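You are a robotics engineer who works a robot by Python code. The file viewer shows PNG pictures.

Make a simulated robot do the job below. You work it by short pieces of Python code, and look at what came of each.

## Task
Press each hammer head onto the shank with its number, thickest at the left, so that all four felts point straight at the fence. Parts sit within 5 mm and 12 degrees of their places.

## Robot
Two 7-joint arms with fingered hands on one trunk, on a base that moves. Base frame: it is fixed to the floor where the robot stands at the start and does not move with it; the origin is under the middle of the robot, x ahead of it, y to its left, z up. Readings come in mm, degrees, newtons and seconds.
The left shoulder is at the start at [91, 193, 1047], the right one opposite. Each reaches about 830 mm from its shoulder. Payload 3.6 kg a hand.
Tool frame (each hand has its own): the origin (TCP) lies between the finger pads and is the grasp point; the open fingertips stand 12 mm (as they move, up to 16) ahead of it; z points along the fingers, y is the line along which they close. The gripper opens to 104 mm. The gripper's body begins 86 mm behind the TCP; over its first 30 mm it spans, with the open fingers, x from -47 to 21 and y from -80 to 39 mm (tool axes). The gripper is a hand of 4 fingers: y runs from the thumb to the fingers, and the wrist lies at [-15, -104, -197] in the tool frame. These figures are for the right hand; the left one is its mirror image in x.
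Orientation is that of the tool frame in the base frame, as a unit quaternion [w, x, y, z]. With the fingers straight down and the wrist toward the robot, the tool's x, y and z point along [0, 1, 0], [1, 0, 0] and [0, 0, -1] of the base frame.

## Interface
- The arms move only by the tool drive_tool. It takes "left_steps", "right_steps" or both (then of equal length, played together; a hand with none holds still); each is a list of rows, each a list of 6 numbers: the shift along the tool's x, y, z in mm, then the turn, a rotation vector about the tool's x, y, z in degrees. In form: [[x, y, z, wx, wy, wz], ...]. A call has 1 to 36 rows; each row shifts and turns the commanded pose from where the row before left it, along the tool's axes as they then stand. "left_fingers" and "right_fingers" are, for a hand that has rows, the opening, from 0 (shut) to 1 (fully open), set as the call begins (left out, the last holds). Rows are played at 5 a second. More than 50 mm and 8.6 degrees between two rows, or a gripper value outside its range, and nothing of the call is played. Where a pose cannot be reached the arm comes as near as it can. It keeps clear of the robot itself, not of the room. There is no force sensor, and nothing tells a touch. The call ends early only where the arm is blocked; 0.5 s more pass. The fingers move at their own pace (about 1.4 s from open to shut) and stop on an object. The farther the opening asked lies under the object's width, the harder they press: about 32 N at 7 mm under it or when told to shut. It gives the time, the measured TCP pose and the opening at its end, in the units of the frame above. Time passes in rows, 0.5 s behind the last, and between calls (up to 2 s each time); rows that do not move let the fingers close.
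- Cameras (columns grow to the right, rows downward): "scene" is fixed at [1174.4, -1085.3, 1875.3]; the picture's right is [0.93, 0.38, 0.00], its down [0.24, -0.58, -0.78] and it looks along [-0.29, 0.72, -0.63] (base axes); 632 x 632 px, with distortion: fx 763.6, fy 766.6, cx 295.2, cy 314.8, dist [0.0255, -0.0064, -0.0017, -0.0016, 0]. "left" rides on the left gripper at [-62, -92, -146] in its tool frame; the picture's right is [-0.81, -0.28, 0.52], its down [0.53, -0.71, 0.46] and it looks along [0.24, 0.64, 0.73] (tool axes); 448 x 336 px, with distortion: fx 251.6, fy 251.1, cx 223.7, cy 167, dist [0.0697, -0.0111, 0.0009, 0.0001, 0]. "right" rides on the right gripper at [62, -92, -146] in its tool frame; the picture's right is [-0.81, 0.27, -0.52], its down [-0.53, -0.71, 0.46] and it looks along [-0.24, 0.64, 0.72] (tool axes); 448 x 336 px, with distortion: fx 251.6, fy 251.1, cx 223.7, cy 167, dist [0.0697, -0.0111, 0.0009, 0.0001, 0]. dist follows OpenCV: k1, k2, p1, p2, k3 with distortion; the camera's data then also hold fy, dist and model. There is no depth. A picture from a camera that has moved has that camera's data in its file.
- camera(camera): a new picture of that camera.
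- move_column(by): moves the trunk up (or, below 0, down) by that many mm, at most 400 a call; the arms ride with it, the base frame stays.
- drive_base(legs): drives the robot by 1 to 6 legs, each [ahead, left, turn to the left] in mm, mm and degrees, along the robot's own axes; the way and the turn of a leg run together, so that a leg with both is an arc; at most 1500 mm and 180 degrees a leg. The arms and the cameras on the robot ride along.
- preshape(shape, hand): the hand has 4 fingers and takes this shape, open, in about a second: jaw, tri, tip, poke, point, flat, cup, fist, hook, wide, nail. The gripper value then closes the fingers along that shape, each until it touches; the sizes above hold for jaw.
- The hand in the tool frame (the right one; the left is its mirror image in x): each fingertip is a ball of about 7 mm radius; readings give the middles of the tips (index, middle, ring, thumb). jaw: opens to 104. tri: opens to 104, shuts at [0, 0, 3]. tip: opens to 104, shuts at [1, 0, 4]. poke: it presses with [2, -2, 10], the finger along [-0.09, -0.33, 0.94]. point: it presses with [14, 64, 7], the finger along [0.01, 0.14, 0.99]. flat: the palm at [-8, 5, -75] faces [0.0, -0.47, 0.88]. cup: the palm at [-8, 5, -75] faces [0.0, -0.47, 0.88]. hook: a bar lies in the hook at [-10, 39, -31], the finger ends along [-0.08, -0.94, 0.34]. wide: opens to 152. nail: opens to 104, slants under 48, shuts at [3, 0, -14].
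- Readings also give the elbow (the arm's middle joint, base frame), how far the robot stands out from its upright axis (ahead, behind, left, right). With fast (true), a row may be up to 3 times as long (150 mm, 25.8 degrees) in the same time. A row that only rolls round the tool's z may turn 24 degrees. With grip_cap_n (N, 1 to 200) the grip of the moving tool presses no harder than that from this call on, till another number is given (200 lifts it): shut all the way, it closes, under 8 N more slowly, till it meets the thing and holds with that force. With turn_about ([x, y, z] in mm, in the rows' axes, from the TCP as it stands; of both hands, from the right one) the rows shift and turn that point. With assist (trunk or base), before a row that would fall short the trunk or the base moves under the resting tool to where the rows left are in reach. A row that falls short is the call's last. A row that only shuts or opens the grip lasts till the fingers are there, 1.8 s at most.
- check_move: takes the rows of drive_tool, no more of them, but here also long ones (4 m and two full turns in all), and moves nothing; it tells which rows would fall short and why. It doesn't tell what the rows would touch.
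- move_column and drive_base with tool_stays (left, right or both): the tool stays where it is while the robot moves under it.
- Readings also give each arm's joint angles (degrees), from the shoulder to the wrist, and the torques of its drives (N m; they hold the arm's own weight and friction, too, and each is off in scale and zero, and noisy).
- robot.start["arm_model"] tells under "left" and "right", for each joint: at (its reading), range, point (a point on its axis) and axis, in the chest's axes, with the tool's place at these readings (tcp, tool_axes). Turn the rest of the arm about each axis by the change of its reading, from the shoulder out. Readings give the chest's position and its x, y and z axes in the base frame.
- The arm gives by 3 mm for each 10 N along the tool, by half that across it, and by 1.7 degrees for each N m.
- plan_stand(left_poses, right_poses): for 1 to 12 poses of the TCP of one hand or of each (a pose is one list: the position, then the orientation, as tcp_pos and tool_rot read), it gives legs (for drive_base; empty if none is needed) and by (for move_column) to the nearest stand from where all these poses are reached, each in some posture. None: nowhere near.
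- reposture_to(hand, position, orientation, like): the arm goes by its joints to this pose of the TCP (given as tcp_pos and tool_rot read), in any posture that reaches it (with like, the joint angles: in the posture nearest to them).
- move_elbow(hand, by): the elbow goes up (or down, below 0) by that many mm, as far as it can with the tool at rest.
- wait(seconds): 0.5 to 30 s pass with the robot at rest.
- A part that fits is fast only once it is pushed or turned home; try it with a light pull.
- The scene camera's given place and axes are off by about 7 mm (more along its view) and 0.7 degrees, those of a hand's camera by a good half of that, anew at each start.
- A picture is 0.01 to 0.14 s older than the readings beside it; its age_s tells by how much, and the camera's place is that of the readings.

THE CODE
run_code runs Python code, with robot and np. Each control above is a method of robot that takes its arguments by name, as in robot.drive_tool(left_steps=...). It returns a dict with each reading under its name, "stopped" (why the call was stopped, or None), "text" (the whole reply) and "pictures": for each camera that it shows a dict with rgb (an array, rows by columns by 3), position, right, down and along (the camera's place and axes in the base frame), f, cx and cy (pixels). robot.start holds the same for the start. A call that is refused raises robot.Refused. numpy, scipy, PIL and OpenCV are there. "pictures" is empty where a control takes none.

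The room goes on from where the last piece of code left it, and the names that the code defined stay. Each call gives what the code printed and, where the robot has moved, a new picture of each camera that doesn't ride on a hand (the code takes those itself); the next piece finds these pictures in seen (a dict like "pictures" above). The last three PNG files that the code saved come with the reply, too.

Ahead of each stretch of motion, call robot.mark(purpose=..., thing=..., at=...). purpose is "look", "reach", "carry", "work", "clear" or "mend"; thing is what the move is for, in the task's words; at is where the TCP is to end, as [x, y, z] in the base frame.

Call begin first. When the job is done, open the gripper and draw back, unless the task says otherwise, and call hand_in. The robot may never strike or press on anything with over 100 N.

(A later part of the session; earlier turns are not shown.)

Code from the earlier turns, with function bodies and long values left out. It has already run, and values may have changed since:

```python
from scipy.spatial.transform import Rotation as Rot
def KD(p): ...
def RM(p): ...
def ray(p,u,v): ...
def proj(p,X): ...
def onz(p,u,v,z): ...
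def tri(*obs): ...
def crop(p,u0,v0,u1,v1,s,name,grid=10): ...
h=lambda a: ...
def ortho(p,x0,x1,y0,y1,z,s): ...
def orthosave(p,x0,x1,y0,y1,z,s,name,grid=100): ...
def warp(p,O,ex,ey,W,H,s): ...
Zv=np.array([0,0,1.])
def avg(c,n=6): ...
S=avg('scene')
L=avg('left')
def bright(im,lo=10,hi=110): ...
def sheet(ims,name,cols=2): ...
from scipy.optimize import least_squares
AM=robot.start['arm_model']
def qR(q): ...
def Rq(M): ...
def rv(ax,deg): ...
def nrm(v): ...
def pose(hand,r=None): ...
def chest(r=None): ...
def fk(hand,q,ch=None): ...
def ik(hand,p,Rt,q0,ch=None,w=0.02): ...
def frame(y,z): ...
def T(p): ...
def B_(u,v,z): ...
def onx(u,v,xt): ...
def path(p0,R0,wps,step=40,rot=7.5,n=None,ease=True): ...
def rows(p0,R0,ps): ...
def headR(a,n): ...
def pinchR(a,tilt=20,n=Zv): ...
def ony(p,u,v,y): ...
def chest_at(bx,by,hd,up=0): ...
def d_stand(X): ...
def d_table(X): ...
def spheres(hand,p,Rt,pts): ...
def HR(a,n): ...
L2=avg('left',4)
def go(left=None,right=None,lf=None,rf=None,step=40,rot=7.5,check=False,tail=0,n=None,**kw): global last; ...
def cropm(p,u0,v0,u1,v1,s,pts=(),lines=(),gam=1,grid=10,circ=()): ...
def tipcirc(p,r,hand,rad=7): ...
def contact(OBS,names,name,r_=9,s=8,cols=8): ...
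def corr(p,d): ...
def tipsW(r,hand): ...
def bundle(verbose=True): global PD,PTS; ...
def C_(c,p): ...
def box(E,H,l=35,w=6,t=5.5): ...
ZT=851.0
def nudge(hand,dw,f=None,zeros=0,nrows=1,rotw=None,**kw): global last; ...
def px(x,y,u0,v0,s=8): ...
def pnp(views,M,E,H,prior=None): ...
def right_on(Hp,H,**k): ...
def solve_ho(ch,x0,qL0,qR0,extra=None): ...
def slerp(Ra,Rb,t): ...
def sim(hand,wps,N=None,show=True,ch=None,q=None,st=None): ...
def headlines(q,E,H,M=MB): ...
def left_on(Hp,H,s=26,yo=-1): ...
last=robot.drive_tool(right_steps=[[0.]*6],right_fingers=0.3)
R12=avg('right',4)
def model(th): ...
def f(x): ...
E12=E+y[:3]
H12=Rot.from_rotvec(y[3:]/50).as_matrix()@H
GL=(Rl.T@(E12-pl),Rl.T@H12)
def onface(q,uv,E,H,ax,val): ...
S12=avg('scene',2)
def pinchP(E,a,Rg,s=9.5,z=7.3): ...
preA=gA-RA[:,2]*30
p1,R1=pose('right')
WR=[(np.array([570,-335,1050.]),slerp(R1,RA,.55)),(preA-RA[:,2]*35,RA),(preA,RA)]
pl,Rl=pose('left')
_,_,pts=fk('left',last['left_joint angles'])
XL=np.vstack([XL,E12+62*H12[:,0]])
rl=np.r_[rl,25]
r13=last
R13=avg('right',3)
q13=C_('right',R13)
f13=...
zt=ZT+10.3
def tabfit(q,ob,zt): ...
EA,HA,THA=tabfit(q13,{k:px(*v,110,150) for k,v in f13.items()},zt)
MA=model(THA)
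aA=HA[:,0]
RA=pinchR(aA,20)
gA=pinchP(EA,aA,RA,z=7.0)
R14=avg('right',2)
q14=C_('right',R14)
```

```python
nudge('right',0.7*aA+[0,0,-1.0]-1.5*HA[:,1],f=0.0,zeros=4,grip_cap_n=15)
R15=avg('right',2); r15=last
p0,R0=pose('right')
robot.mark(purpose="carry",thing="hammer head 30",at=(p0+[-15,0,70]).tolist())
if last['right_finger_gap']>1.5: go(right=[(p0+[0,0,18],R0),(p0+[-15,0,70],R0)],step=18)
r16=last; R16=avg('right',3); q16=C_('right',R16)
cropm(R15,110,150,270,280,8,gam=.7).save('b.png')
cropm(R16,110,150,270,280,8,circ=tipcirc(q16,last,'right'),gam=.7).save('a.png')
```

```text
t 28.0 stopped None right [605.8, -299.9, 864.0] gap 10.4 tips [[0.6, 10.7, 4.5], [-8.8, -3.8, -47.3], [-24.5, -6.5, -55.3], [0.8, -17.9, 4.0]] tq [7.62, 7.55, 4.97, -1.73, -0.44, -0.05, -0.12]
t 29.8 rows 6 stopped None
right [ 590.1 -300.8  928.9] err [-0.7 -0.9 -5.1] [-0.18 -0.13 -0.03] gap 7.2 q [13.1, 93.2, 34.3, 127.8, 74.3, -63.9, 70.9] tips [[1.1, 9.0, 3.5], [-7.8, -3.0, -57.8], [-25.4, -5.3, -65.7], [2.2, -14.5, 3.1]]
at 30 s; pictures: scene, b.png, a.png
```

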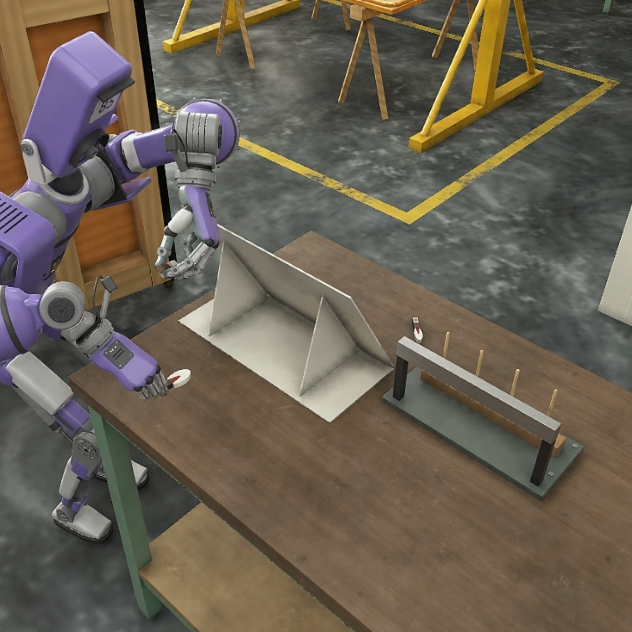

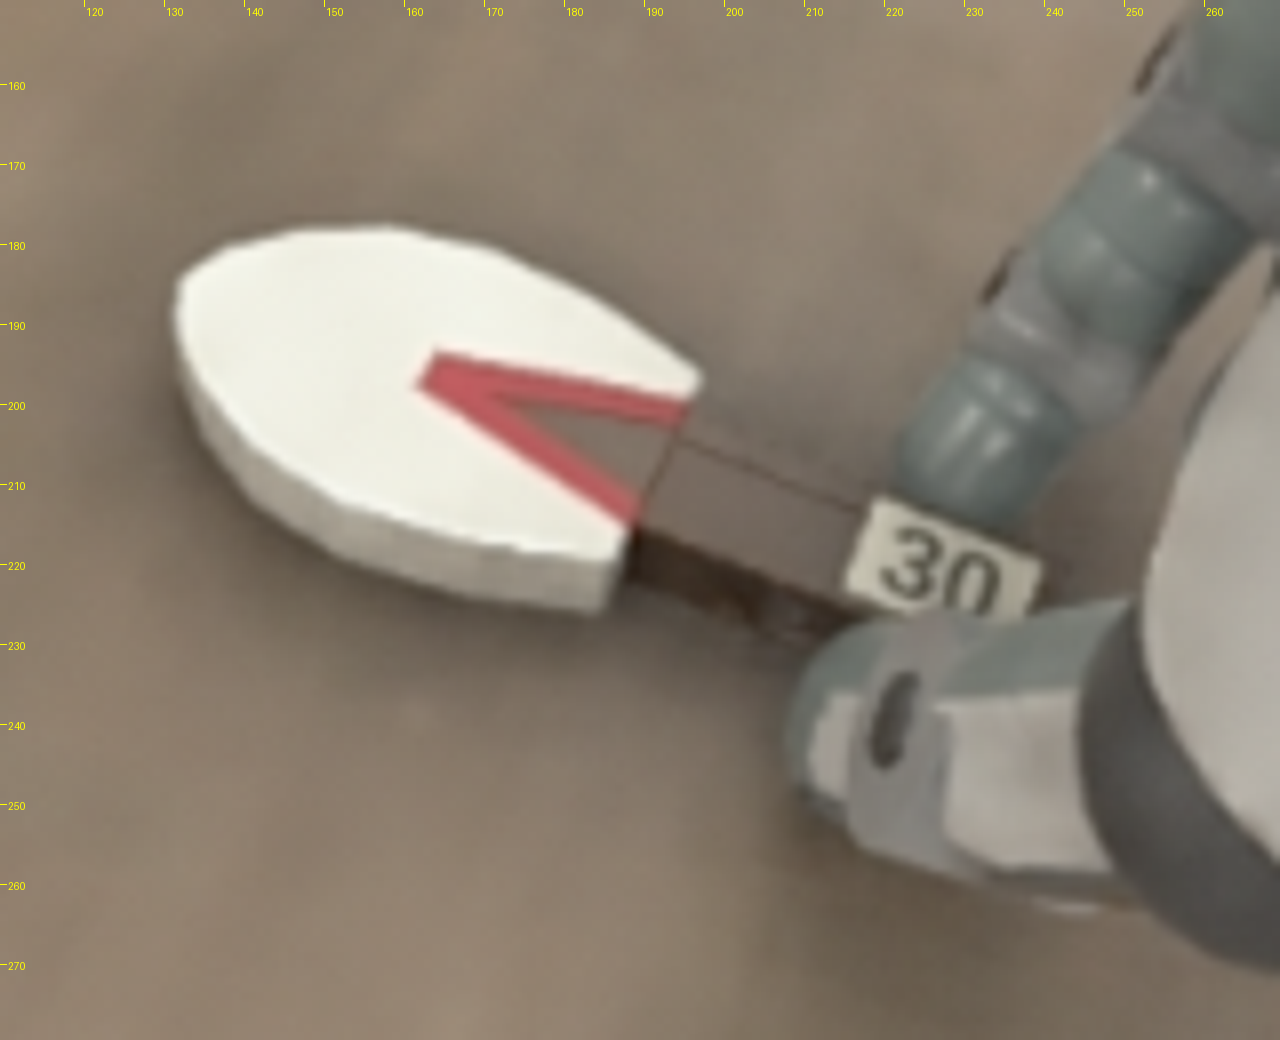

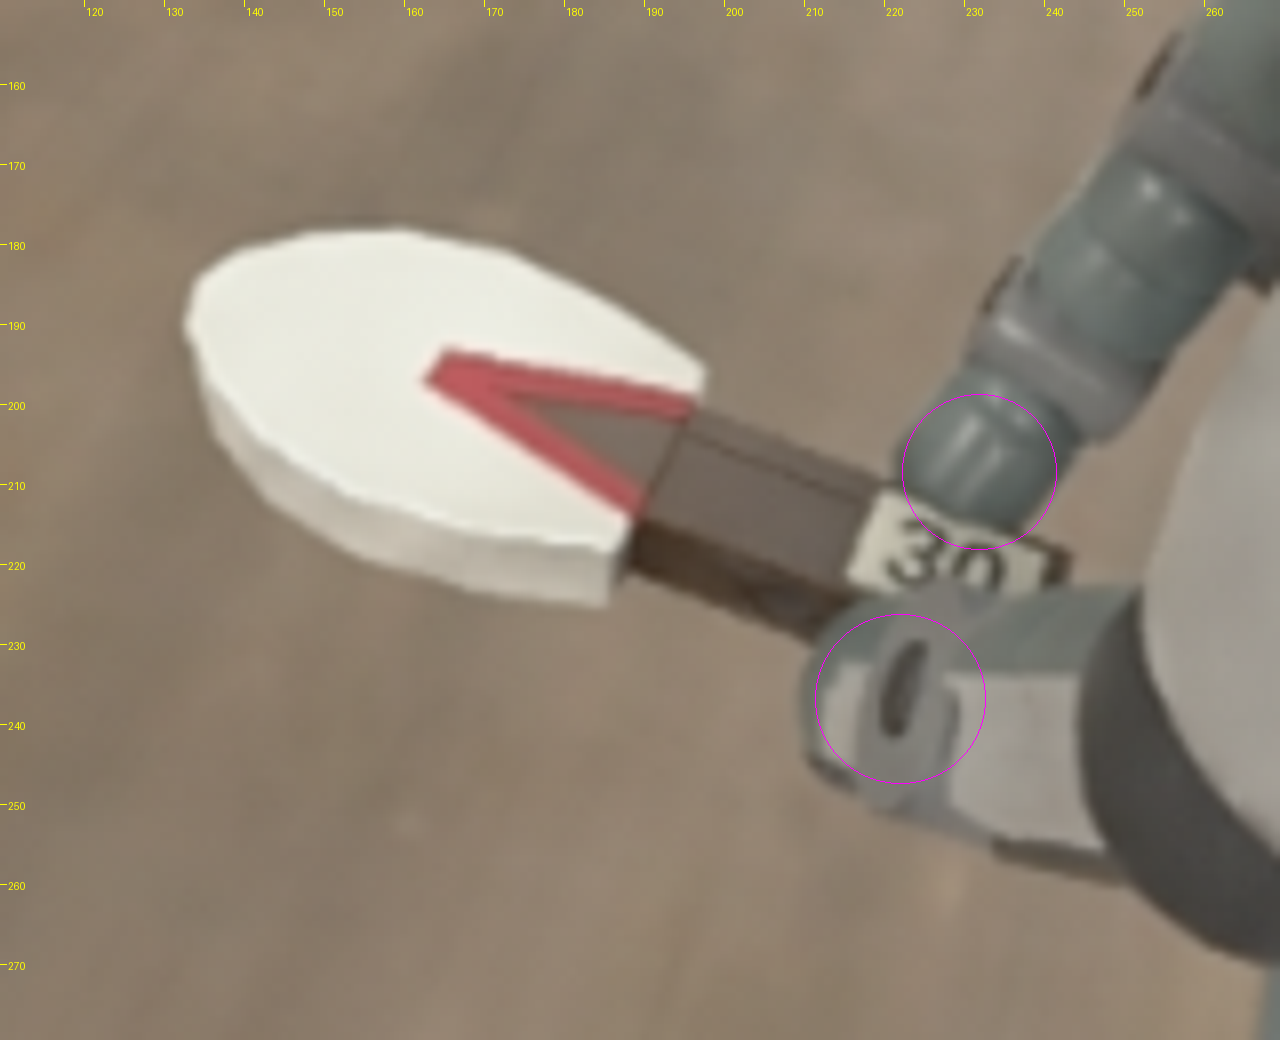

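```python
qS=C_('scene',S)
c1,c2,c3,c4=[onz(qS,h(u),h(v),ZT) for u,v in [(140,757),(622,461),(737,1262),(1262,778)]]
print(c1,c2,c3,c4,np.degrees(np.arctan2(*(c4-c2)[1::-1])),np.degrees(np.arctan2(*(PTS['rk_fr']-PTS['rk_nr'])[1::-1])),np.degrees(np.arctan2(*(PTS['rk_nl']-PTS['rk_nr'])[1::-1])))
print([T(c) for c in (c1,c2,c3,c4)])
for n in PTS: print(n,T(PTS[n]),end='; ')
tops=[px(x,y,370,300,5) for x,y in [(391,163),(560,253),(739,349),(928,450)]]
for z in (960,970,980,990): print(z,[T(onz(qS,*t,z)) for t in tops])
print('fence',[T(onz(qS,*px(x,y,370,300,5),975)) for x,y in [(140,209),(174,180),(955,622),(927,654)]])
print('posts',[T(onz(qS,*px(x,y,370,300,5),862.7)) for x,y in [(115,488),(147,503),(168,487),(801,912),(840,931),(857,913)]])
print('cabinet',onz(qS,h(338),h(578),0),onz(qS,h(0),h(690),40),'cart',onz(qS,h(1197),h(620),100),onz(qS,h(1262),h(650),100))
qL2=C_('left',L2); qL=C_('left',L)
print('cart L',tri((qL,h(86),h(96)),(qL2,h(80),h(109))),tri((qL,h(345),h(205)),(qL2,h(349),h(228))),onz(qL2,h(349),h(228),100),onz(qL2,h(366),h(122),100))
print('gantry',onz(qS,h(830),h(303),0))
cropm(L2,220,0,290,90,12).save('a.png'); cropm(R12,120,200,260,336,8).save('b.png')
```

```text
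[ 370.31 -274.39  851.  ] [609.95 379.99 851.  ] [1059.5 -540.4  851. ] [1367.97  101.75  851.  ] -20.1563971741214 -20.750462987079718 68.86291436757577
[array([  1.93, -12.53, 851.  ]), array([ -8.86, 684.27, 851.  ]), array([740.68, -13.89, 851.  ]), array([798.53, 696.16, 851.  ])]
Blab [381.01 112.83 861.48]; Bapex [358.16 157.32 861.37]; Alab [229.16  48.79 861.26]; Aapex [228.67  96.82 861.28]; st_fr [441.91 241.77 853.75]; gus_f [356.91 252.44 853.61]; gus_n [104.65 250.23 853.57]; st_nr [ 20.93 239.06 853.64]; rk_nr [477.63 348.58 862.7 ]; rk_fr [803.82 350.   862.62]; rk_nl [477.98 493.71 862.71]; Clab [387.16 572.89 861.32]; Dlab [304.56 494.38 861.35]; st_top [  21.52  278.87 1114.12]; 960 [array([516.54, 482.11, 960.  ]), array([588.84, 482.44, 960.  ]), array([661.34, 482.45, 960.  ]), array([733.39, 482.58, 960.  ])]
970 [array([522.32, 471.6 , 970.  ]), array([593.83, 471.92, 970.  ]), array([665.54, 471.93, 970.  ]), array([736.81, 472.06, 970.  ])]
980 [array([528.1 , 461.08, 980.  ]), array([598.82, 461.4 , 980.  ]), array([669.74, 461.41, 980.  ]), array([740.22, 461.54, 980.  ])]
990 [array([533.88, 450.56, 990.  ]), array([603.81, 450.88, 990.  ]), array([673.95, 450.89, 990.  ]), array([743.64, 451.02, 990.  ])]
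fence [array([474.33, 384.31, 975.  ]), array([473.64, 405.22, 975.  ]), array([782.53, 403.45, 975.  ]), array([782.76, 385.25, 975.  ])]
posts [array([491.44, 361.91, 862.7 ]), array([504.75, 363.88, 862.7 ]), array([505.41, 375.73, 862.7 ]), array([775.66, 362.57, 862.7 ]), array([788.91, 364.45, 862.7 ]), array([789.25, 374.84, 862.7 ])]
cabinet [-234.6   982.45   -0.  ] [-602.07  418.05   40.  ] cart [1369.74 1356.56  100.  ] [1485.42 1311.47  100.  ]
cart L (array([2341.1 ,  996.86,  983.17]), [1.0, 1.0]) (array([1476.53,  382.59,  614.11]), [2.5, 2.5]) [2315.15  665.25  100.  ] [2995.24  417.59  100.  ]
gantry [ 369.16 2493.23    0.  ]
at 30 s; pictures: a.png, b.png
```

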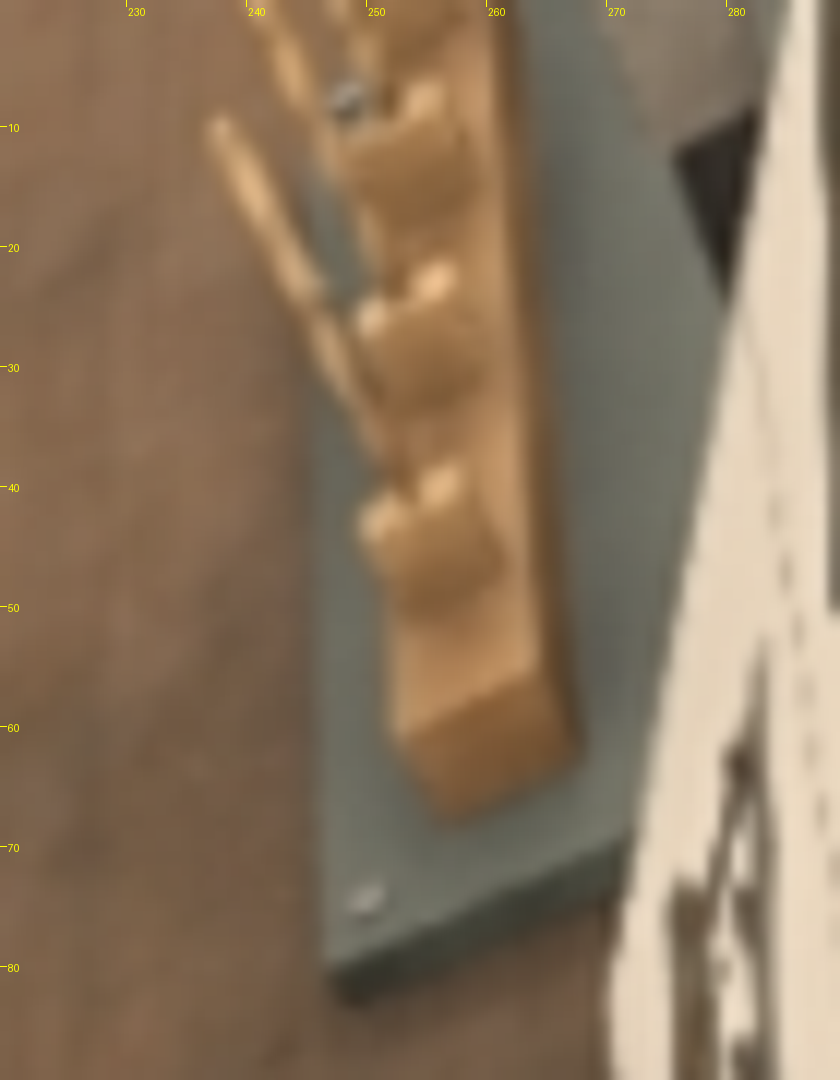

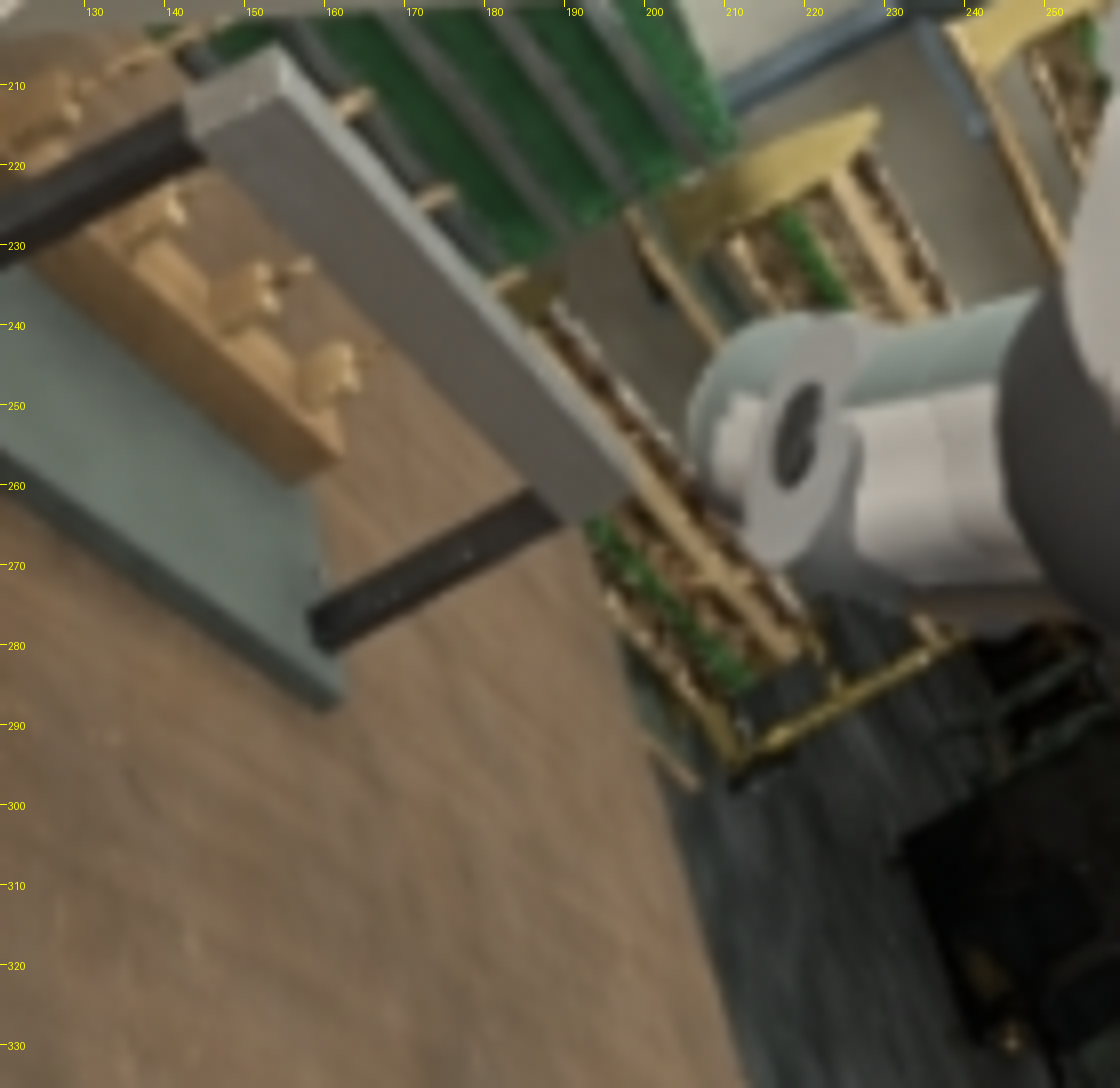

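```python
th=np.radians(-20.8); U=np.array([np.cos(th),np.sin(th),0]); V=np.array([-np.sin(th),np.cos(th),0])
SH=[onz(qS,*t,991) for t in tops][::-1]; print([T(s_) for s_ in SH])
HI=np.array([-V,-Zv,U]).T
def place_pose(sh,dz,G=None,H=HI):
    G=G or GL; Rl=H@G[1].T; E=sh+[0,0,dz]-H@np.array([22,6.4,0]); return E-Rl@G[0],Rl
qL0=np.array(last['left_joint angles']);qR0=np.array(last['right_joint angles'])
rgL=np.array(AM['left']['range']);rgR=np.array(AM['right']['range'])
lim=lambda q,rg:np.minimum(q-rg[:,0],rg[:,1]-q).min().round()
aC=nrm([.39,-.92,0]); aD=nrm([-.99,.13,0])
for ur,vr in [(450,1020),(520,1020),(590,1020),(520,960),(590,1070)]:
    b_=B_(ur,vr,0); ch=chest_at(b_[0],b_[1],-110.8); print(ur,vr)
    for k in (0,3):
        q,e=ik('left',*place_pose(SH[k],20),[120,60,-40,90,90,-80,0],ch); print('  place',k,q.round(),'e%.1f'%e,lim(q,rgL),T(fk('left',q,ch)[2][3]))
    q,e=ik('right',PTS['Clab'],pinchR(aC),[0,100,30,100,80,-50,60],ch); print('  C',q.round(),'e%.1f'%e,lim(q,rgR))
    q,e=ik('right',PTS['Dlab']+45*aD,frame(-V,-Zv),[0,100,30,100,80,-50,60],ch); print('  D',q.round(),'e%.1f'%e,lim(q,rgR))
```

```text
[array([745.55, 447.37, 991.  ]), array([675.93, 447.48, 991.  ]), array([605.88, 447.72, 991.  ]), array([536.02, 447.64, 991.  ])]
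450 1020
  place 0 [ 125.   41.  -44.   52.  100. -115.  -70.] e0.0 0.0 [ 830.3   679.53 1066.61]
  place 3 [123.  26. -49.  70. 100. -99. -44.] e0.0 16.0 [ 760.35  639.16 1053.42]
  C [ -55.  147.   90.  139.   54. -112.  151.] e7.2 0.0
  D [-14. 131.  42. 122.  64. -52.  81.] e0.0 16.0
520 1020
  place 0 [ 123.   38.  -45.   63.  102. -109.  -59.] e0.0 6.0 [ 887.21  669.56 1054.74]
  place 3 [124.  18. -51.  68.  98. -95. -40.] e0.0 20.0 [ 788.04  625.51 1059.75]
  C [-20. 142.  53. 144.  60. -84. 160.] e0.8 0.0
  D [ -9. 120.  36. 120.  67. -48.  67.] e0.0 24.0
590 1020
  place 0 [ 122.   33.  -46.   68.  102. -104.  -51.] e0.0 11.0 [ 933.29  654.85 1051.39]
  place 3 [126.   9. -54.  62.  95. -92. -38.] e0.0 23.0 [ 806.96  617.7  1069.77]
  C [-14. 126.  45. 144.  57. -79. 144.] e10.3 0.0
  D [ -3. 111.  31. 115.  73. -47.  50.] e0.0 29.0
520 960
  place 0 [ 117.   47.  -41.   83.  110. -107.  -48.] e0.0 8.0 [ 928.02  642.63 1033.71]
  place 3 [122.  25. -51.  88. 101. -93. -28.] e0.0 22.0 [ 823.89  576.54 1045.89]
  C [-23. 147.  62. 144.  75. -92. 162.] e36.4 0.0
  D [ -1. 110.  33. 133.  62. -56.  69.] e0.0 11.0
590 1070
  place 0 [ 128.   23.  -48.   45.   96. -106.  -64.] e0.0 9.0 [ 885.96  685.56 1080.79]
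  place 3 [132.  -1. -51.  35.  91. -94. -54.] e0.1 21.0 [ 754.34  671.64 1100.04]
  C [-17. 127.  46. 137.  54. -76. 142.] e0.0 7.0
  D [-11. 120.  35. 103.  79. -41.  46.] e0.0 27.0
at 30 s; pictures: none, as the robot has not moved
```

```python
robot.mark(purpose="carry",thing="hammer heads 1 and 30",at=(SH[0]+[0,0,20]).tolist())
last=robot.move_column(by=130); print(last['text'])
r17=last; R17=avg('right',3)
sheet([cropm(R16,120,160,260,270,6,gam=.7),cropm(R17,120,160,260,270,6,gam=.7)],'a.png')
CH0=(rv(Zv,-last['robot x, y, heading'][2])@(chest()[0]-np.r_[last['robot x, y, heading'][:2],0]),rv(Zv,-last['robot x, y, heading'][2])@chest()[1])
def chest_at(bx,by,hd,up=0):
    Rz=rv(Zv,hd); return np.array([bx,by,up])+Rz@CH0[0], Rz@CH0[1]
for ur,vr in [(520,1020),(590,1020),(590,980),(640,1000)]:
    b_=B_(ur,vr,0); ch=chest_at(b_[0],b_[1],-110.8); print(ur,vr)
    for k in (0,3):
        q,e=ik('left',*place_pose(SH[k],20),[100,60,-40,90,90,-80,0],ch); print('  place',k,q.round(),'e%.1f'%e,lim(q,rgL),T(fk('left',q,ch)[2][3]))
    q,e=ik('right',PTS['Clab'],pinchR(aC),[0,80,30,100,80,-50,60],ch); print('  C',q.round(),'e%.1f'%e,lim(q,rgR))
    q,e=ik('right',PTS['Dlab']+45*aD,frame(-V,-Zv),[0,80,30,100,80,-50,60],ch); print('  D',q.round(),'e%.1f'%e,lim(q,rgR))
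```

```text
time: 31.9
left_tcp_pos: [595.8, -236.0, 1276.8]
left_tool_rot: [0.066, 0.634, 0.645, -0.421]
left_finger_gap: 6.2
left_shape: tri
left_fingertips: [[-6.8, 9.8, 4.0], [9.3, 8.7, 3.2], [24.5, -3.3, -65.3], [1.0, -10.3, 2.2]]
left_joint angles: [130.5, -15.3, -39.8, 48.1, 74.0, -94.9, 77.2]
left_joint torques: [15.43, 1.61, 4.36, 1.68, -0.06, 0.57, 0.22]
left_elbow: [452.6, 88.6, 1256.3]
right_tcp_pos: [590.9, -300.1, 1058.4]
right_tool_rot: [-0.099, 0.806, 0.567, 0.142]
right_finger_gap: 7.2
right_shape: tip
right_fingertips: [[1.1, 9.0, 3.5], [-7.8, -3.0, -57.8], [-25.0, -5.1, -66.2], [2.2, -14.5, 3.1]]
right_joint angles: [15.0, 104.8, 18.3, 123.2, 78.4, -52.4, 73.2]
right_joint torques: [9.39, 9.58, 6.88, -2.87, -0.31, 0.41, -0.04]
right_elbow: [215.0, -492.6, 1250.2]
trunk travel left (down, up): [-405.0, 131.0]
robot x, y, heading: [101.5, -0.1, -0.1]
stands out: [572.0, 260.0, 260.0, 566.0]
chest position: [152.8, 0.5, 1180.5]
chest axes: [[0.8835, 0.0001, -0.4684], [0.0, 1.0, 0.0001], [0.4684, -0.0001, 0.8835]]
520 1020
  place 0 [101.  39. -45.  65.  98. -99. -68.] e0.0 16.0 [ 892.52  700.35 1115.82]
  place 3 [104.  19. -54.  70.  91. -87. -48.] e0.0 28.0 [ 794.63  654.3  1113.54]
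  C [-57. 142.  54. 134.  34. -88. 161.] e0.0 5.0
  D [-42. 124.  42. 111.  45. -41.  81.] e0.0 23.0
590 1020
  place 0 [101.  34. -48.  70.  97. -94. -60.] e0.0 21.0 [ 939.    686.3  1110.44]
  place 3 [106.  10. -56.  64.  89. -83. -45.] e0.0 32.0 [ 813.76  643.45 1121.74]
  C [-53. 126.  48. 136.  28. -80. 152.] e0.0 8.0
  D [-37. 117.  36. 106.  51. -33.  67.] e0.0 29.0
590 980
  place 0 [ 97.  40. -46.  84.  99. -93. -53.] e0.0 22.0 [ 967.6   668.6  1098.41]
  place 3 [103.  15. -57.  78.  89. -82. -36.] e0.0 33.0 [ 841.12  609.89 1108.3 ]
  C [  28.   36.  -22.  143.   -0. -102.   87.] e0.0 1.0
  D [-33. 110.  33. 115.  45. -37.  69.] e0.0 29.0
640 1000
  place 0 [100.  32. -49.  79.  96. -91. -51.] e0.0 24.0 [ 981.09  663.61 1102.96]
  place 3 [106.   5. -58.  65.  87. -81. -39.] e0.0 28.0 [ 837.21  621.89 1122.31]
  C [ 25.  45. -13. 139.  10. -93.  88.] e0.0 5.0
  D [-31. 109.  30. 105.  57. -29.  55.] e0.0 35.0
at 32 s; pictures: scene, a.png
```

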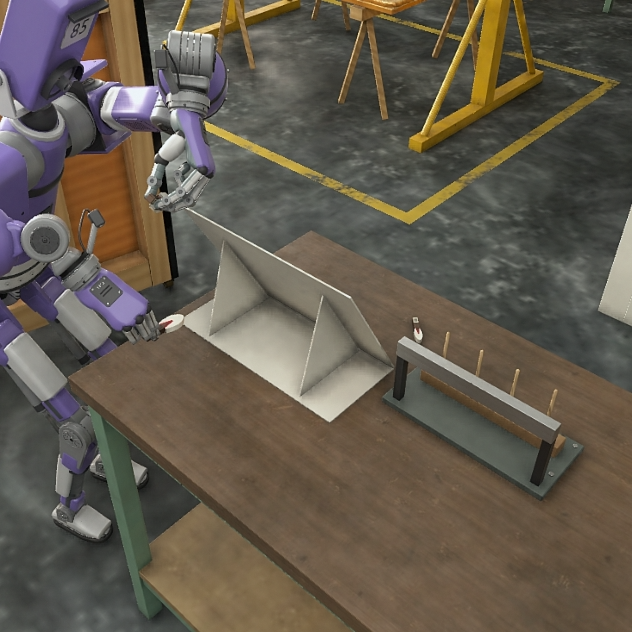

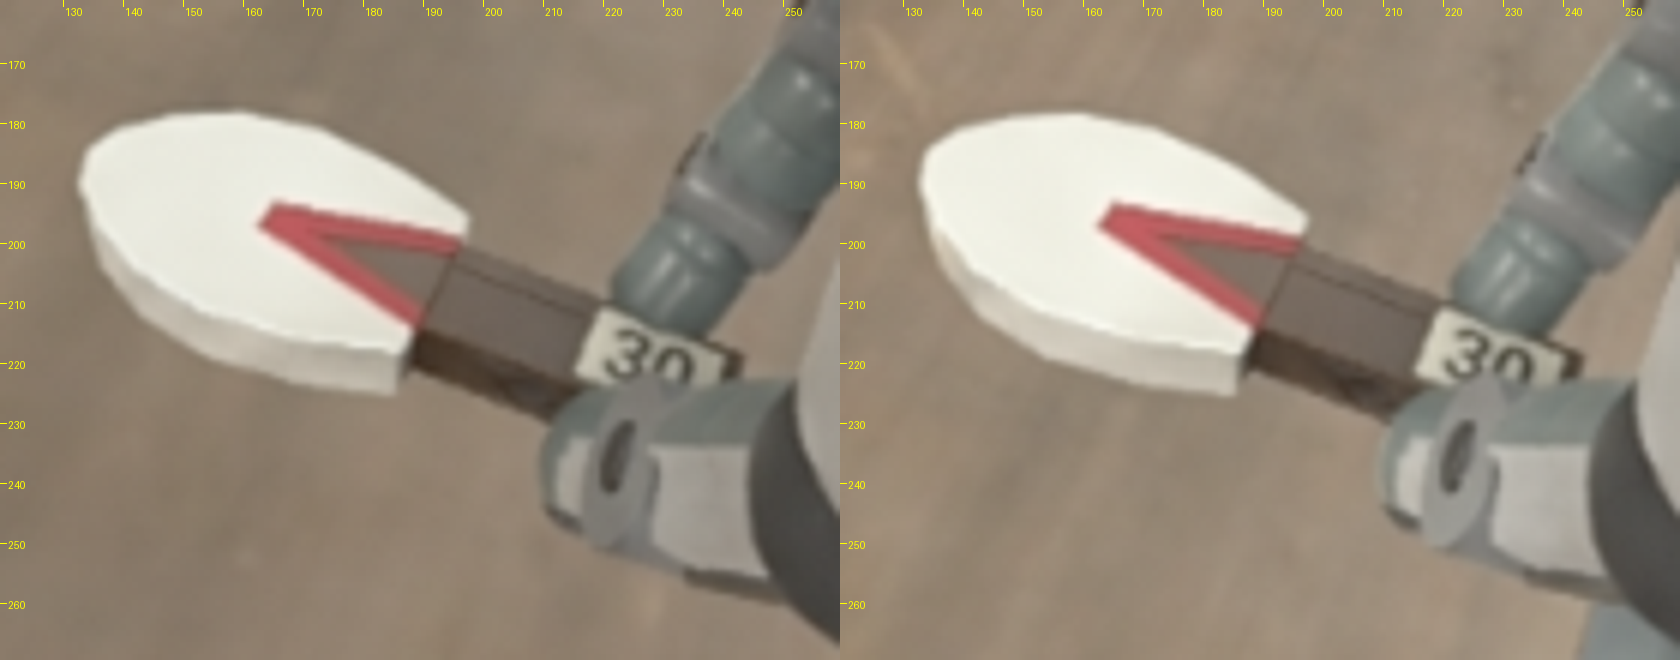

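```python
robot.mark(purpose="carry",thing="hammer heads 1 and 30",at=(SH[0]+[0,0,20]).tolist())
last=robot.drive_base(legs=[[-221,197,-20.7],[0,300,0],[0,785,-90],[90,690,0]]); print(last['text'])
r18=last; print(T(np.r_[last['robot x, y, heading'][:2],0]))
R18=avg('right',3); L18=avg('left',3); S18=avg('scene',3)
crop(R18,0,0,448,336,3,'a.png',50); crop(L18,0,0,448,336,3,'b.png',50)
```

```text
time: 50.4
left_tcp_pos: [905.3, 91.8, 1278.9]
left_tool_rot: [-0.309, 0.891, -0.153, -0.294]
left_finger_gap: 4.8
left_shape: tri
left_fingertips: [[-9.2, 8.8, 4.3], [8.4, 8.7, 3.9], [24.5, -3.3, -65.3], [-1.1, -11.1, 2.4]]
left_joint angles: [130.7, -15.3, -39.8, 47.9, 74.0, -94.8, 77.2]
left_joint torques: [15.0, 1.06, 4.41, 1.86, -0.13, 0.65, 0.16]
left_elbow: [1260.5, 110.2, 1259.8]
right_tcp_pos: [847.7, 120.4, 1059.9]
right_tool_rot: [0.061, 0.925, -0.339, 0.162]
right_finger_gap: 8.2
right_shape: tip
right_fingertips: [[0.6, 8.3, 4.1], [-7.8, -3.0, -57.8], [-25.0, -5.1, -66.2], [2.2, -14.5, 3.1]]
right_joint angles: [15.1, 104.9, 18.4, 123.3, 78.4, -52.6, 73.3]
right_joint torques: [9.0, 9.38, 6.59, -2.74, -0.37, 0.48, 0.02]
right_elbow: [795.5, 538.9, 1251.3]
trunk travel left (down, up): [-404.0, 132.0]
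robot x, y, heading: [1300.4, 472.5, -110.4]
stands out: [572.0, 260.0, 260.0, 566.0]
chest position: [1280.9, 425.3, 1178.7]
chest axes: [[-0.3088, -0.8278, -0.4683], [0.937, -0.3493, -0.0003], [-0.1633, -0.4389, 0.8836]]
cut short: leg 3
[ 606.13 1015.96    0.  ]
at 50 s; pictures: scene, a.png, b.png
```

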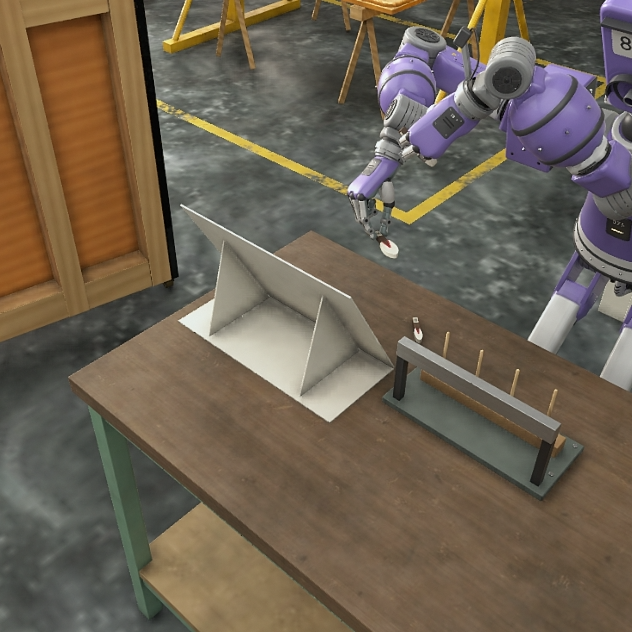

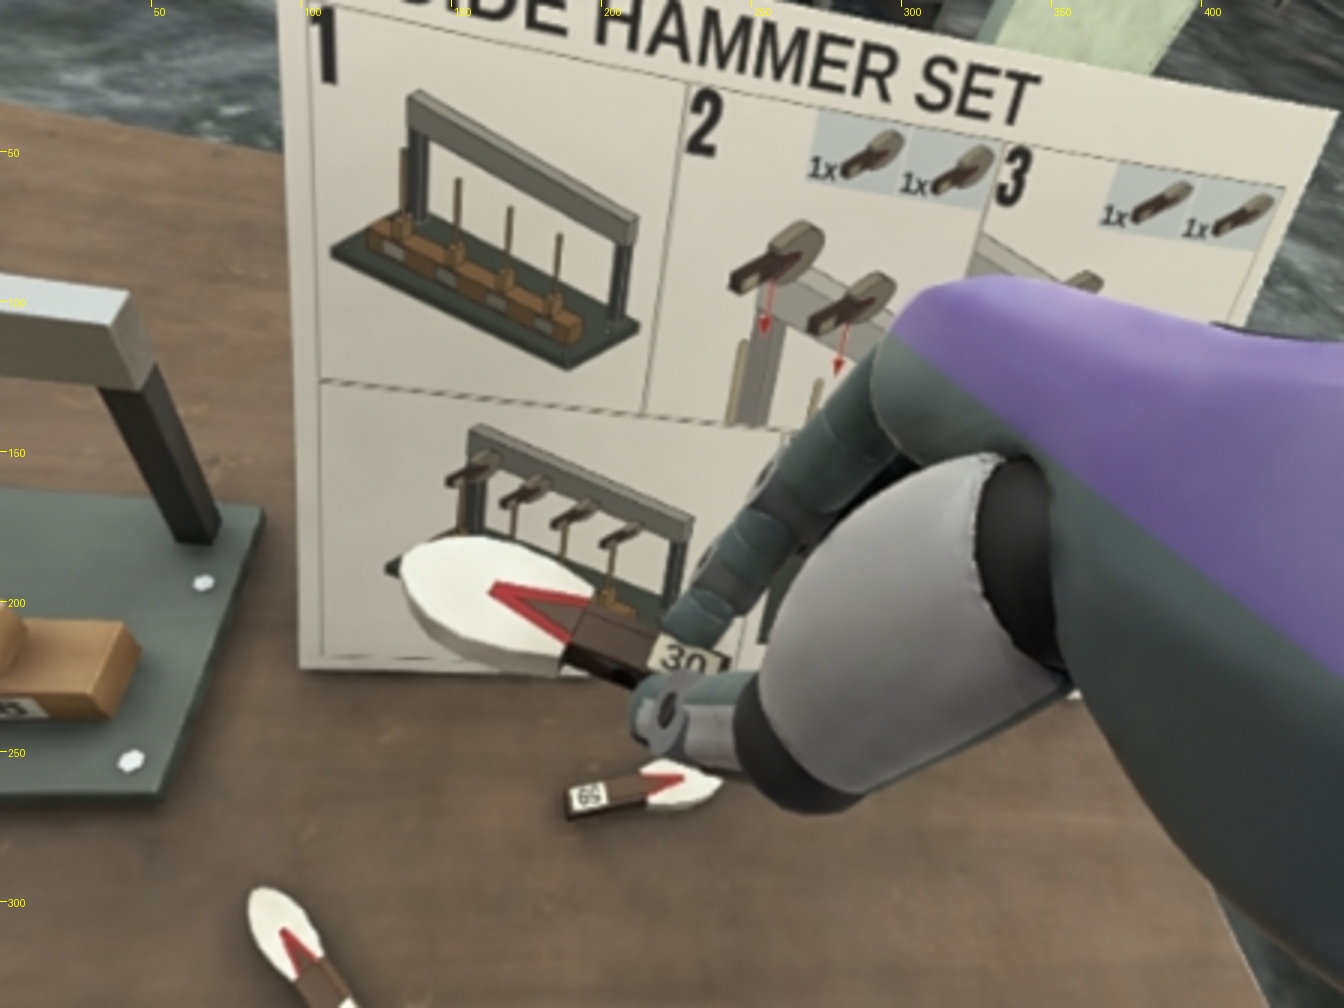

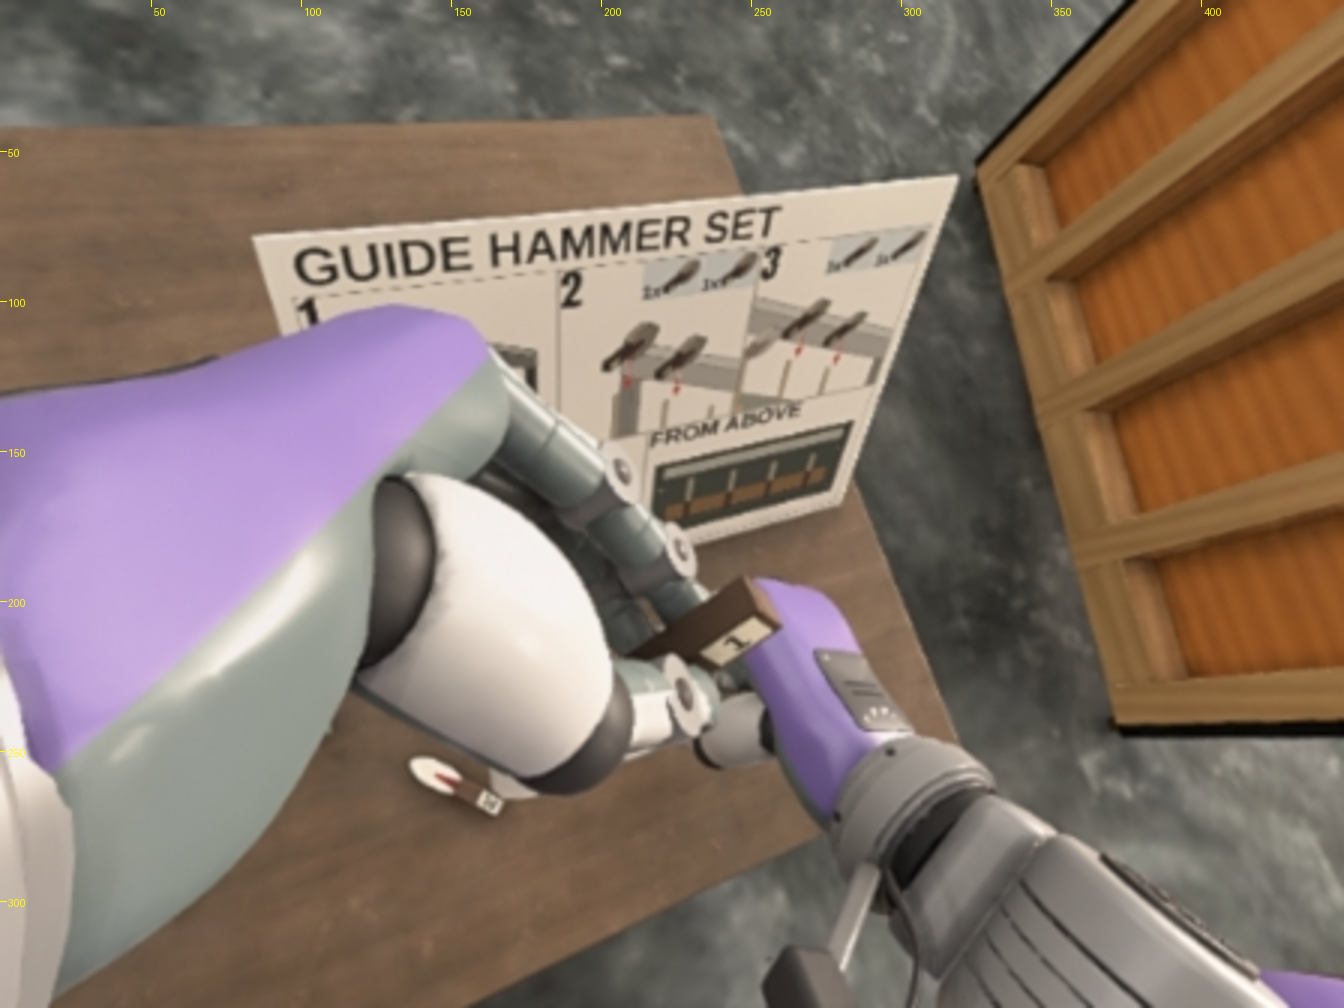

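```python
f16=dict(ra1=(444,347),ra2=(420,381),fb1=(708,368),fb2=(611,553),fb2l=(607,606),rb1=(696,397),rb2=(634,522),l1=(882,484),l4=(844,575))
pr,Rr=pose('right',r16)
E,H=pnp([(q16,{k:px(*v,110,150) for k,v in f16.items()})],MA,EA+[-15,0,67],HA,prior=[5,5,5,3,3,3]); GR=(Rr.T@(E-pr),Rr.T@H); print(GR,(tipsW(r16,'right')[[0,3]]-E)@H)
CAMT={}
for hand,p,r in(('right',R18,r18),('left',L18,r18)):
    q=C_(hand,p); pp,Rm=pose(hand,r); CAMT[hand]=(Rm.T@(q['position']-pp),Rm.T@RM(q).T,p)
def camat(hand,p,Rm):
    t,M,base=CAMT[hand]; q=dict(base); q['position']=p+Rm@t; q['right'],q['down'],q['along']=(Rm@M).T; return q
def d_rack(X):
    t=np.array([T(x) for x in X]); du=np.maximum(np.maximum(485-t[:,0],t[:,0]-795),0); dv=np.maximum(np.maximum(355-t[:,1],t[:,1]-472),0); dz=np.maximum(t[:,2]-1010,0)
    return np.sqrt(du**2+dv**2+dz**2)
def body_pen(X,rad,ch):
    hd=ch[0]+ch[1]@np.array([10,0,330])
    return np.r_[np.maximum(0,rad+130-np.linalg.norm(X-hd,axis=1)),np.maximum(0,rad[:9]+195-np.linalg.norm(X[:9]-ch[0]-ch[1]@np.array([0,0,30]),axis=1)),np.maximum(0,rad[:9]+150-np.linalg.norm(X[:9]-ch[0]-ch[1]@np.array([0,0,-170]),axis=1))]
def pinh(q,P):
    c=(P-q['position'])@RM(q).T; return np.array([q['f']*c[0]/c[2]+q['cx'],q['f']*c[1]/c[2]+q['cy']])
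def view_res(pr,Rr,P,XL,rl,ptr,ch,held=True,az=(95,135),el=(8,25),D=190):
    q=camat('right',pr,Rr); uv=pinh(q,P); d=q['position']-P; dist=np.linalg.norm(d)
    azm=np.degrees(np.arctan2(d@V,d@U)); elv=np.degrees(np.arcsin(d[2]/dist))
    hinge=lambda x,lo,hi:max(0,lo-x)+max(0,x-hi)
    res=[.05*hinge(uv[0],70,235),.05*hinge(uv[1],60,120),.03*max(0,dist-D),.15*hinge(azm,*az),.15*hinge(elv,*el)]
    X,rad=spheres('right',pr,Rr,ptr)
    if held: X=np.vstack([X,pr+Rr@(GR[0]+GR[1]@[60,0,0])]); rad=np.r_[rad,25]
    res=np.r_[res,.3*np.maximum(0,rad+25-d_rack(X)),.3*np.maximum(0,rad+40-d_table(X)),.3*np.maximum(0,rad+40-d_stand(X)),.3*body_pen(X,rad,ch),
       .3*np.maximum(0,30+rad[:,None]+rl[None]-np.linalg.norm(X[:,None]-XL[None],axis=2)).ravel()]
    return res,(uv,dist,azm,elv)
ch=chest(); qL0=np.array(last['left_joint angles']);qR0=np.array(last['right_joint angles'])
qP,_=ik('left',*place_pose(SH[0],5),[101,34,-48,70,97,-94,-60],ch); pl,Rl,ptl=fk('left',qP,ch); XL,rl=spheres('left',pl,Rl,ptl); XL=np.vstack([XL,XL[:4]+[0,0,50]]); rl=np.r_[rl,rl[:4]]
def fv(qr):
    pr,Rr,ptr=fk('right',qr,ch)
    return np.r_[view_res(pr,Rr,SH[0],XL,rl,ptr,ch)[0],.01*(qr-qR0),.5*np.maximum(0,15-np.minimum(qr-rgR[:,0],rgR[:,1]-qr))]
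for x0 in (qR0,[10,70,50,110,100,-50,0],[20,50,20,110,60,-40,20],[0,80,40,100,120,-30,-30]):
    s=least_squares(fv,np.array(x0,float),max_nfev=100); pr,Rr,ptr=fk('right',s.x,ch)
    print('%.2f'%s.cost,s.x.round(),T(pr),'z',np.array([U,V,Zv])@Rr[:,2],'y',np.array([U,V,Zv])@Rr[:,1],view_res(pr,Rr,SH[0],XL,rl,ptr,ch)[1])
```

```text
rms px 0.27 sd [0.81 0.22 1.47] [1.26 1.34 0.69]
(array([-8.18, -3.69,  0.92]), array([[ 0.92,  0.05,  0.38],
       [ 0.05, -1.  ,  0.01],
       [ 0.38,  0.01, -0.92]])) [[ 10.15 -12.22   1.27]
 [  9.9   11.3    1.85]]
3.77 [-51. 133.  65. 126.  53. -41. 121.] [596.9  559.55 941.58] z [ 0.65  0.16 -0.74] y [-0.09 -0.96 -0.28] (array([68.1, 57. ]), np.float64(269.34024552844085), np.float64(138.92105437527613), np.float64(25.827679495956204))
0.75 [ 56.  18. -42. 113.  47. -61.  99.] [733.75 556.49 936.52] z [ 0.96  0.18 -0.24] y [ 0.02 -0.84 -0.55] (array([148.02,  59.14]), np.float64(194.88464638352653), np.float64(135.39338651399848), np.float64(23.714086018214537))
0.89 [ 34.  -8. -25. 110.  35. -53.  69.] [776.32 549.36 949.49] z [ 1.    0.03 -0.05] y [ 0.01 -0.94 -0.34] (array([205.49,  59.73]), np.float64(198.8405502313869), np.float64(123.48921035711714), np.float64(16.134666621950537))
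6.63 [-51. 134.  53. 120. 140.  -1.  33.] [638.75 592.31 960.36] z [ 0.84  0.39 -0.38] y [ 0.28 -0.91 -0.31] (array([180.89,  56.95]), np.float64(291.8994635078671), np.float64(143.44360835633572), np.float64(21.03561742386346))
at 50 s; pictures: none, as the robot has not moved
```

```python
def view_res(pr,Rr,P,XL,rl,ptr,ch,held=True,az=(100,140),el=(8,45),D=210):
    q=camat('right',pr,Rr); uv=pinh(q,P); d=q['position']-P; dist=np.linalg.norm(d)
    azm=np.degrees(np.arctan2(d@V,d@U)); elv=np.degrees(np.arcsin(d[2]/dist))
    hinge=lambda x,lo,hi:max(0,lo-x)+max(0,x-hi)
    res=[.05*hinge(uv[0],55,215),.05*hinge(uv[1],50,135 if held else 200),.02*max(0,dist-D),.15*hinge(azm,*az),.15*hinge(elv,*el)]
    X,rad=spheres('right',pr,Rr,ptr)
    if held: X=np.vstack([X,pr+Rr@(GR[0]+GR[1]@[60,0,0])]); rad=np.r_[rad,25]
    res=np.r_[res,.3*np.maximum(0,rad+20-d_rack(X)),.3*np.maximum(0,rad+40-d_table(X)),.3*np.maximum(0,rad+40-d_stand(X)),.3*body_pen(X,rad,ch),
       .3*np.maximum(0,25+rad[:,None]+rl[None]-np.linalg.norm(X[:,None]-XL[None],axis=2)).ravel()]
    return res,(uv.round(),round(dist),round(azm),round(elv))
TM=np.array([U,V,Zv])
def solve_ho(ch,x0,qL0,qR0,wl=.02,wr=.02):
    def f(x):
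        qL,qr=x[:7],x[7:]
        pl,Rl,ptl=fk('left',qL,ch); pr,Rr,ptr=fk('right',qr,ch)
        H=Rr@GR[1]; Hp=pr+Rr@GR[0]
        p1,R1_=left_on(Hp,H)
        res=[(pl-p1),np.degrees(Rot.from_matrix(Rl@R1_.T).as_rotvec())*3,wl*(qL-qL0),wr*(qr-qR0)]
        for q,rg in((qL,rgL),(qr,rgR)): res.append(.5*np.maximum(0,18-np.minimum(q-rg[:,0],rg[:,1]-q)))
        for hand,p,Rt,pts in(('left',pl,Rl,ptl),('right',pr,Rr,ptr)):
            X,rad=spheres(hand,p,Rt,pts); X=np.vstack([X,Hp+60*H[:,0]]); rad=np.r_[rad,25]
            res+=[.3*np.maximum(0,rad+40-d_stand(X)),.3*np.maximum(0,rad+45-d_table(X)),.3*np.maximum(0,rad+40-d_rack(X)),.3*body_pen(X,rad,ch)]
        t=T(pl); res.append([.05*max(0,t[1]-600),.01*(t[2]-950)])
        return np.concatenate(res)
    s=least_squares(f,x0,max_nfev=80); x=s.x
    pr,Rr,_=fk('right',x[7:],ch)
    return s.cost,x,pr+Rr@GR[0],Rr@GR[1]
rng=np.random.default_rng(0); out=[]
for i in range(8):
    x0=qR0+ (rng.normal(size=7)*[20,25,25,10,30,20,40] if i else 0); x0=np.clip(x0,rgR[:,0]+20,rgR[:,1]-20)
    s=least_squares(fv,np.array(x0,float),max_nfev=80); pr,Rr,ptr=fk('right',s.x,ch); out.append((s.cost,s.x))
    print('%.2f'%s.cost,s.x.round(),T(pr),'z',TM@Rr[:,2],'y',TM@Rr[:,1],view_res(pr,Rr,SH[0],XL,rl,ptr,ch)[1])
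for qr0 in (qR0,np.array([45,40,-20,113,60,-60,80.])):
    so=solve_ho(ch,np.r_[[120,10,-60,70,95,-80,60],[5,85,50,120,100,-40,-20]],qP,qr0); print(so[0],so[1].round(),T(so[2]),(TM@so[3]).T.ravel())
```

```text
1.22 [-51. 132.  66. 124.  62. -42. 113.] [586.64 557.37 942.46] z [ 0.62  0.2  -0.76] y [-0.07 -0.95 -0.31] (array([55., 49.]), 269, 141, 27)
2.32 [-48. 132.  78. 128.  43. -55.  88.] [ 577.41  500.77 1044.28] z [ 0.3  -0.24 -0.92] y [ 0.25 -0.92  0.32] (array([ 98., 136.]), 305, 132, 33)
12.78 [ -52.  135.   47.  131.  142. -102.  107.] [ 413.33  895.   1005.89] z [0.18 0.96 0.23] y [-0.76  0.28 -0.58] (array([262., 147.]), 387, 130, -2)
0.68 [ 48.  18. -36. 114.  46. -55.  66.] [715.47 559.45 922.11] z [ 0.89  0.2  -0.4 ] y [ 0.14 -0.98 -0.16] (array([194.,  50.]), 224, 130, 15)
0.81 [ 50.  24. -36. 111.  69. -48.  56.] [696.56 571.6  935.9 ] z [ 0.91  0.33 -0.26] y [ 0.29 -0.94 -0.19] (array([200.,  57.]), 245, 139, 14)
12.78 [ -52.  135.   47.  131.  142. -102.  107.] [ 413.33  895.   1005.89] z [0.18 0.96 0.23] y [-0.76  0.28 -0.58] (array([262., 147.]), 387, 130, -2)
0.67 [ 49.  21. -41. 115.  59. -46. 106.] [739.56 584.02 963.31] z [0.98 0.15 0.14] y [ 0.21 -0.7  -0.68] (array([141.,  50.]), 216, 140, 16)
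1.22 [-51. 132.  66. 124.  62. -42. 113.] [586.64 557.37 942.46] z [ 0.62  0.2  -0.76] y [-0.07 -0.95 -0.31] (array([55., 49.]), 269, 141, 27)
5.56971955451408 [ 72.  -4. -65.  71. 146.  -2.   2.  12. 129.  -6. 126.  20.  -6.  12.] [ 301.33  492.33 1027.21] [-0.23  0.26 -0.94 -0.95  0.16  0.27  0.22  0.95  0.21]
5.2873805504518625 [111.  -5. -72.  50.  97. -61.  55.  45.  72. -15. 126.  41. -30.   4.] [ 346.02  457.8  1049.99] [ 0.7   0.09 -0.71 -0.64  0.53 -0.56  0.32  0.84  0.43]
at 50 s; pictures: none, as the robot has not moved
```

```python
p0,R0=pose('left')
pH,RH=place_pose(SH[0],45)
WL=[(B_(560,490,1200),slerp(R0,RH,.5)),(B_(720,465,1095),slerp(R0,RH,.93)),(pH,RH)]
sim('left',WL); go(left=WL,check=True)
print(T(pH),TM@RH)
```

```text
0 [ 916.79   85.21 1274.91] e0.0 [130. -14. -40.  50.  75. -96.  73.] lim 9 stand 208 elbow [1269.  103. 1253.]
1 [ 939.75   72.04 1266.14] e0.0 [127. -10. -39.  54.  76. -97.  66.] lim 13 stand 201 elbow [1284.   89. 1241.]
2 [ 962.67   58.9  1256.4 ] e0.0 [125.  -6. -39.  58.  77. -98.  58.] lim 17 stand 195 elbow [1299.   76. 1229.]
3 [ 985.56   45.79 1245.78] e0.0 [123.  -3. -39.  61.  78. -98.  50.] lim 17 stand 191 elbow [1314.   66. 1218.]
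4 [1008.41   32.71 1234.36] e0.0 [121.  -0. -38.  63.  80. -99.  42.] lim 16 stand 189 elbow [1329.   57. 1208.]
5 [1031.24   19.65 1222.25] e0.0 [ 119.    3.  -38.   65.   81. -100.   33.] lim 15 stand 190 elbow [1344.   50. 1197.]
6 [1054.03    6.62 1209.53] e0.0 [ 117.    6.  -37.   67.   82. -101.   25.] lim 14 stand 192 elbow [1359.   44. 1187.]
7 [1076.92   -6.35 1196.31] e0.0 [ 115.    9.  -36.   69.   83. -102.   16.] lim 13 stand 197 elbow [1374.   39. 1177.]
8 [1101.82  -18.68 1182.72] e0.0 [ 113.   12.  -36.   71.   85. -103.    7.] lim 12 stand 205 elbow [1391.   35. 1166.]
9 [1128.04  -30.58 1168.39] e0.0 [ 111.   15.  -35.   73.   86. -104.   -2.] lim 11 stand 218 elbow [1409.   32. 1155.]
10 [1153.88  -42.55 1152.81] e0.0 [ 108.   18.  -34.   75.   87. -105.  -11.] lim 10 stand 232 elbow [1426.   31. 1144.]
11 [1177.61  -55.11 1135.47] e0.0 [ 106.   21.  -33.   76.   88. -106.  -20.] lim 9 stand 246 elbow [1443.   31. 1133.]
12 [1197.53  -68.76 1115.86] e0.0 [ 104.   24.  -33.   76.   89. -106.  -30.] lim 9 stand 258 elbow [1457.   32. 1122.]
13 [1211.93  -84.02 1093.45] e0.0 [ 102.   25.  -33.   75.   89. -106.  -41.] lim 9 stand 267 elbow [1467.   34. 1113.]
14 [1221.38 -102.82 1062.11] e0.0 [  99.   26.  -34.   73.   87. -105.  -51.] lim 10 stand 273 elbow [1473.   36. 1101.]
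15 [1224.75 -113.09 1044.18] e0.0 [  98.   26.  -34.   71.   86. -104.  -56.] lim 11 stand 276 elbow [1475.   38. 1096.]
16 rows: every row is in reach
left fingertips at the last pose, as now bent (base frame): [[1220.0, -100.0, 1039.0], [1214.0, -116.0, 1040.0], [1220.0, -133.0, 1109.0], [1235.0, -115.0, 1041.0]]
[ 743.36  441.67 1044.18] [[-0.04 -1.   -0.01]
 [-1.    0.04 -0.05]
 [ 0.05  0.01 -1.  ]]
at 50 s; pictures: scene
```

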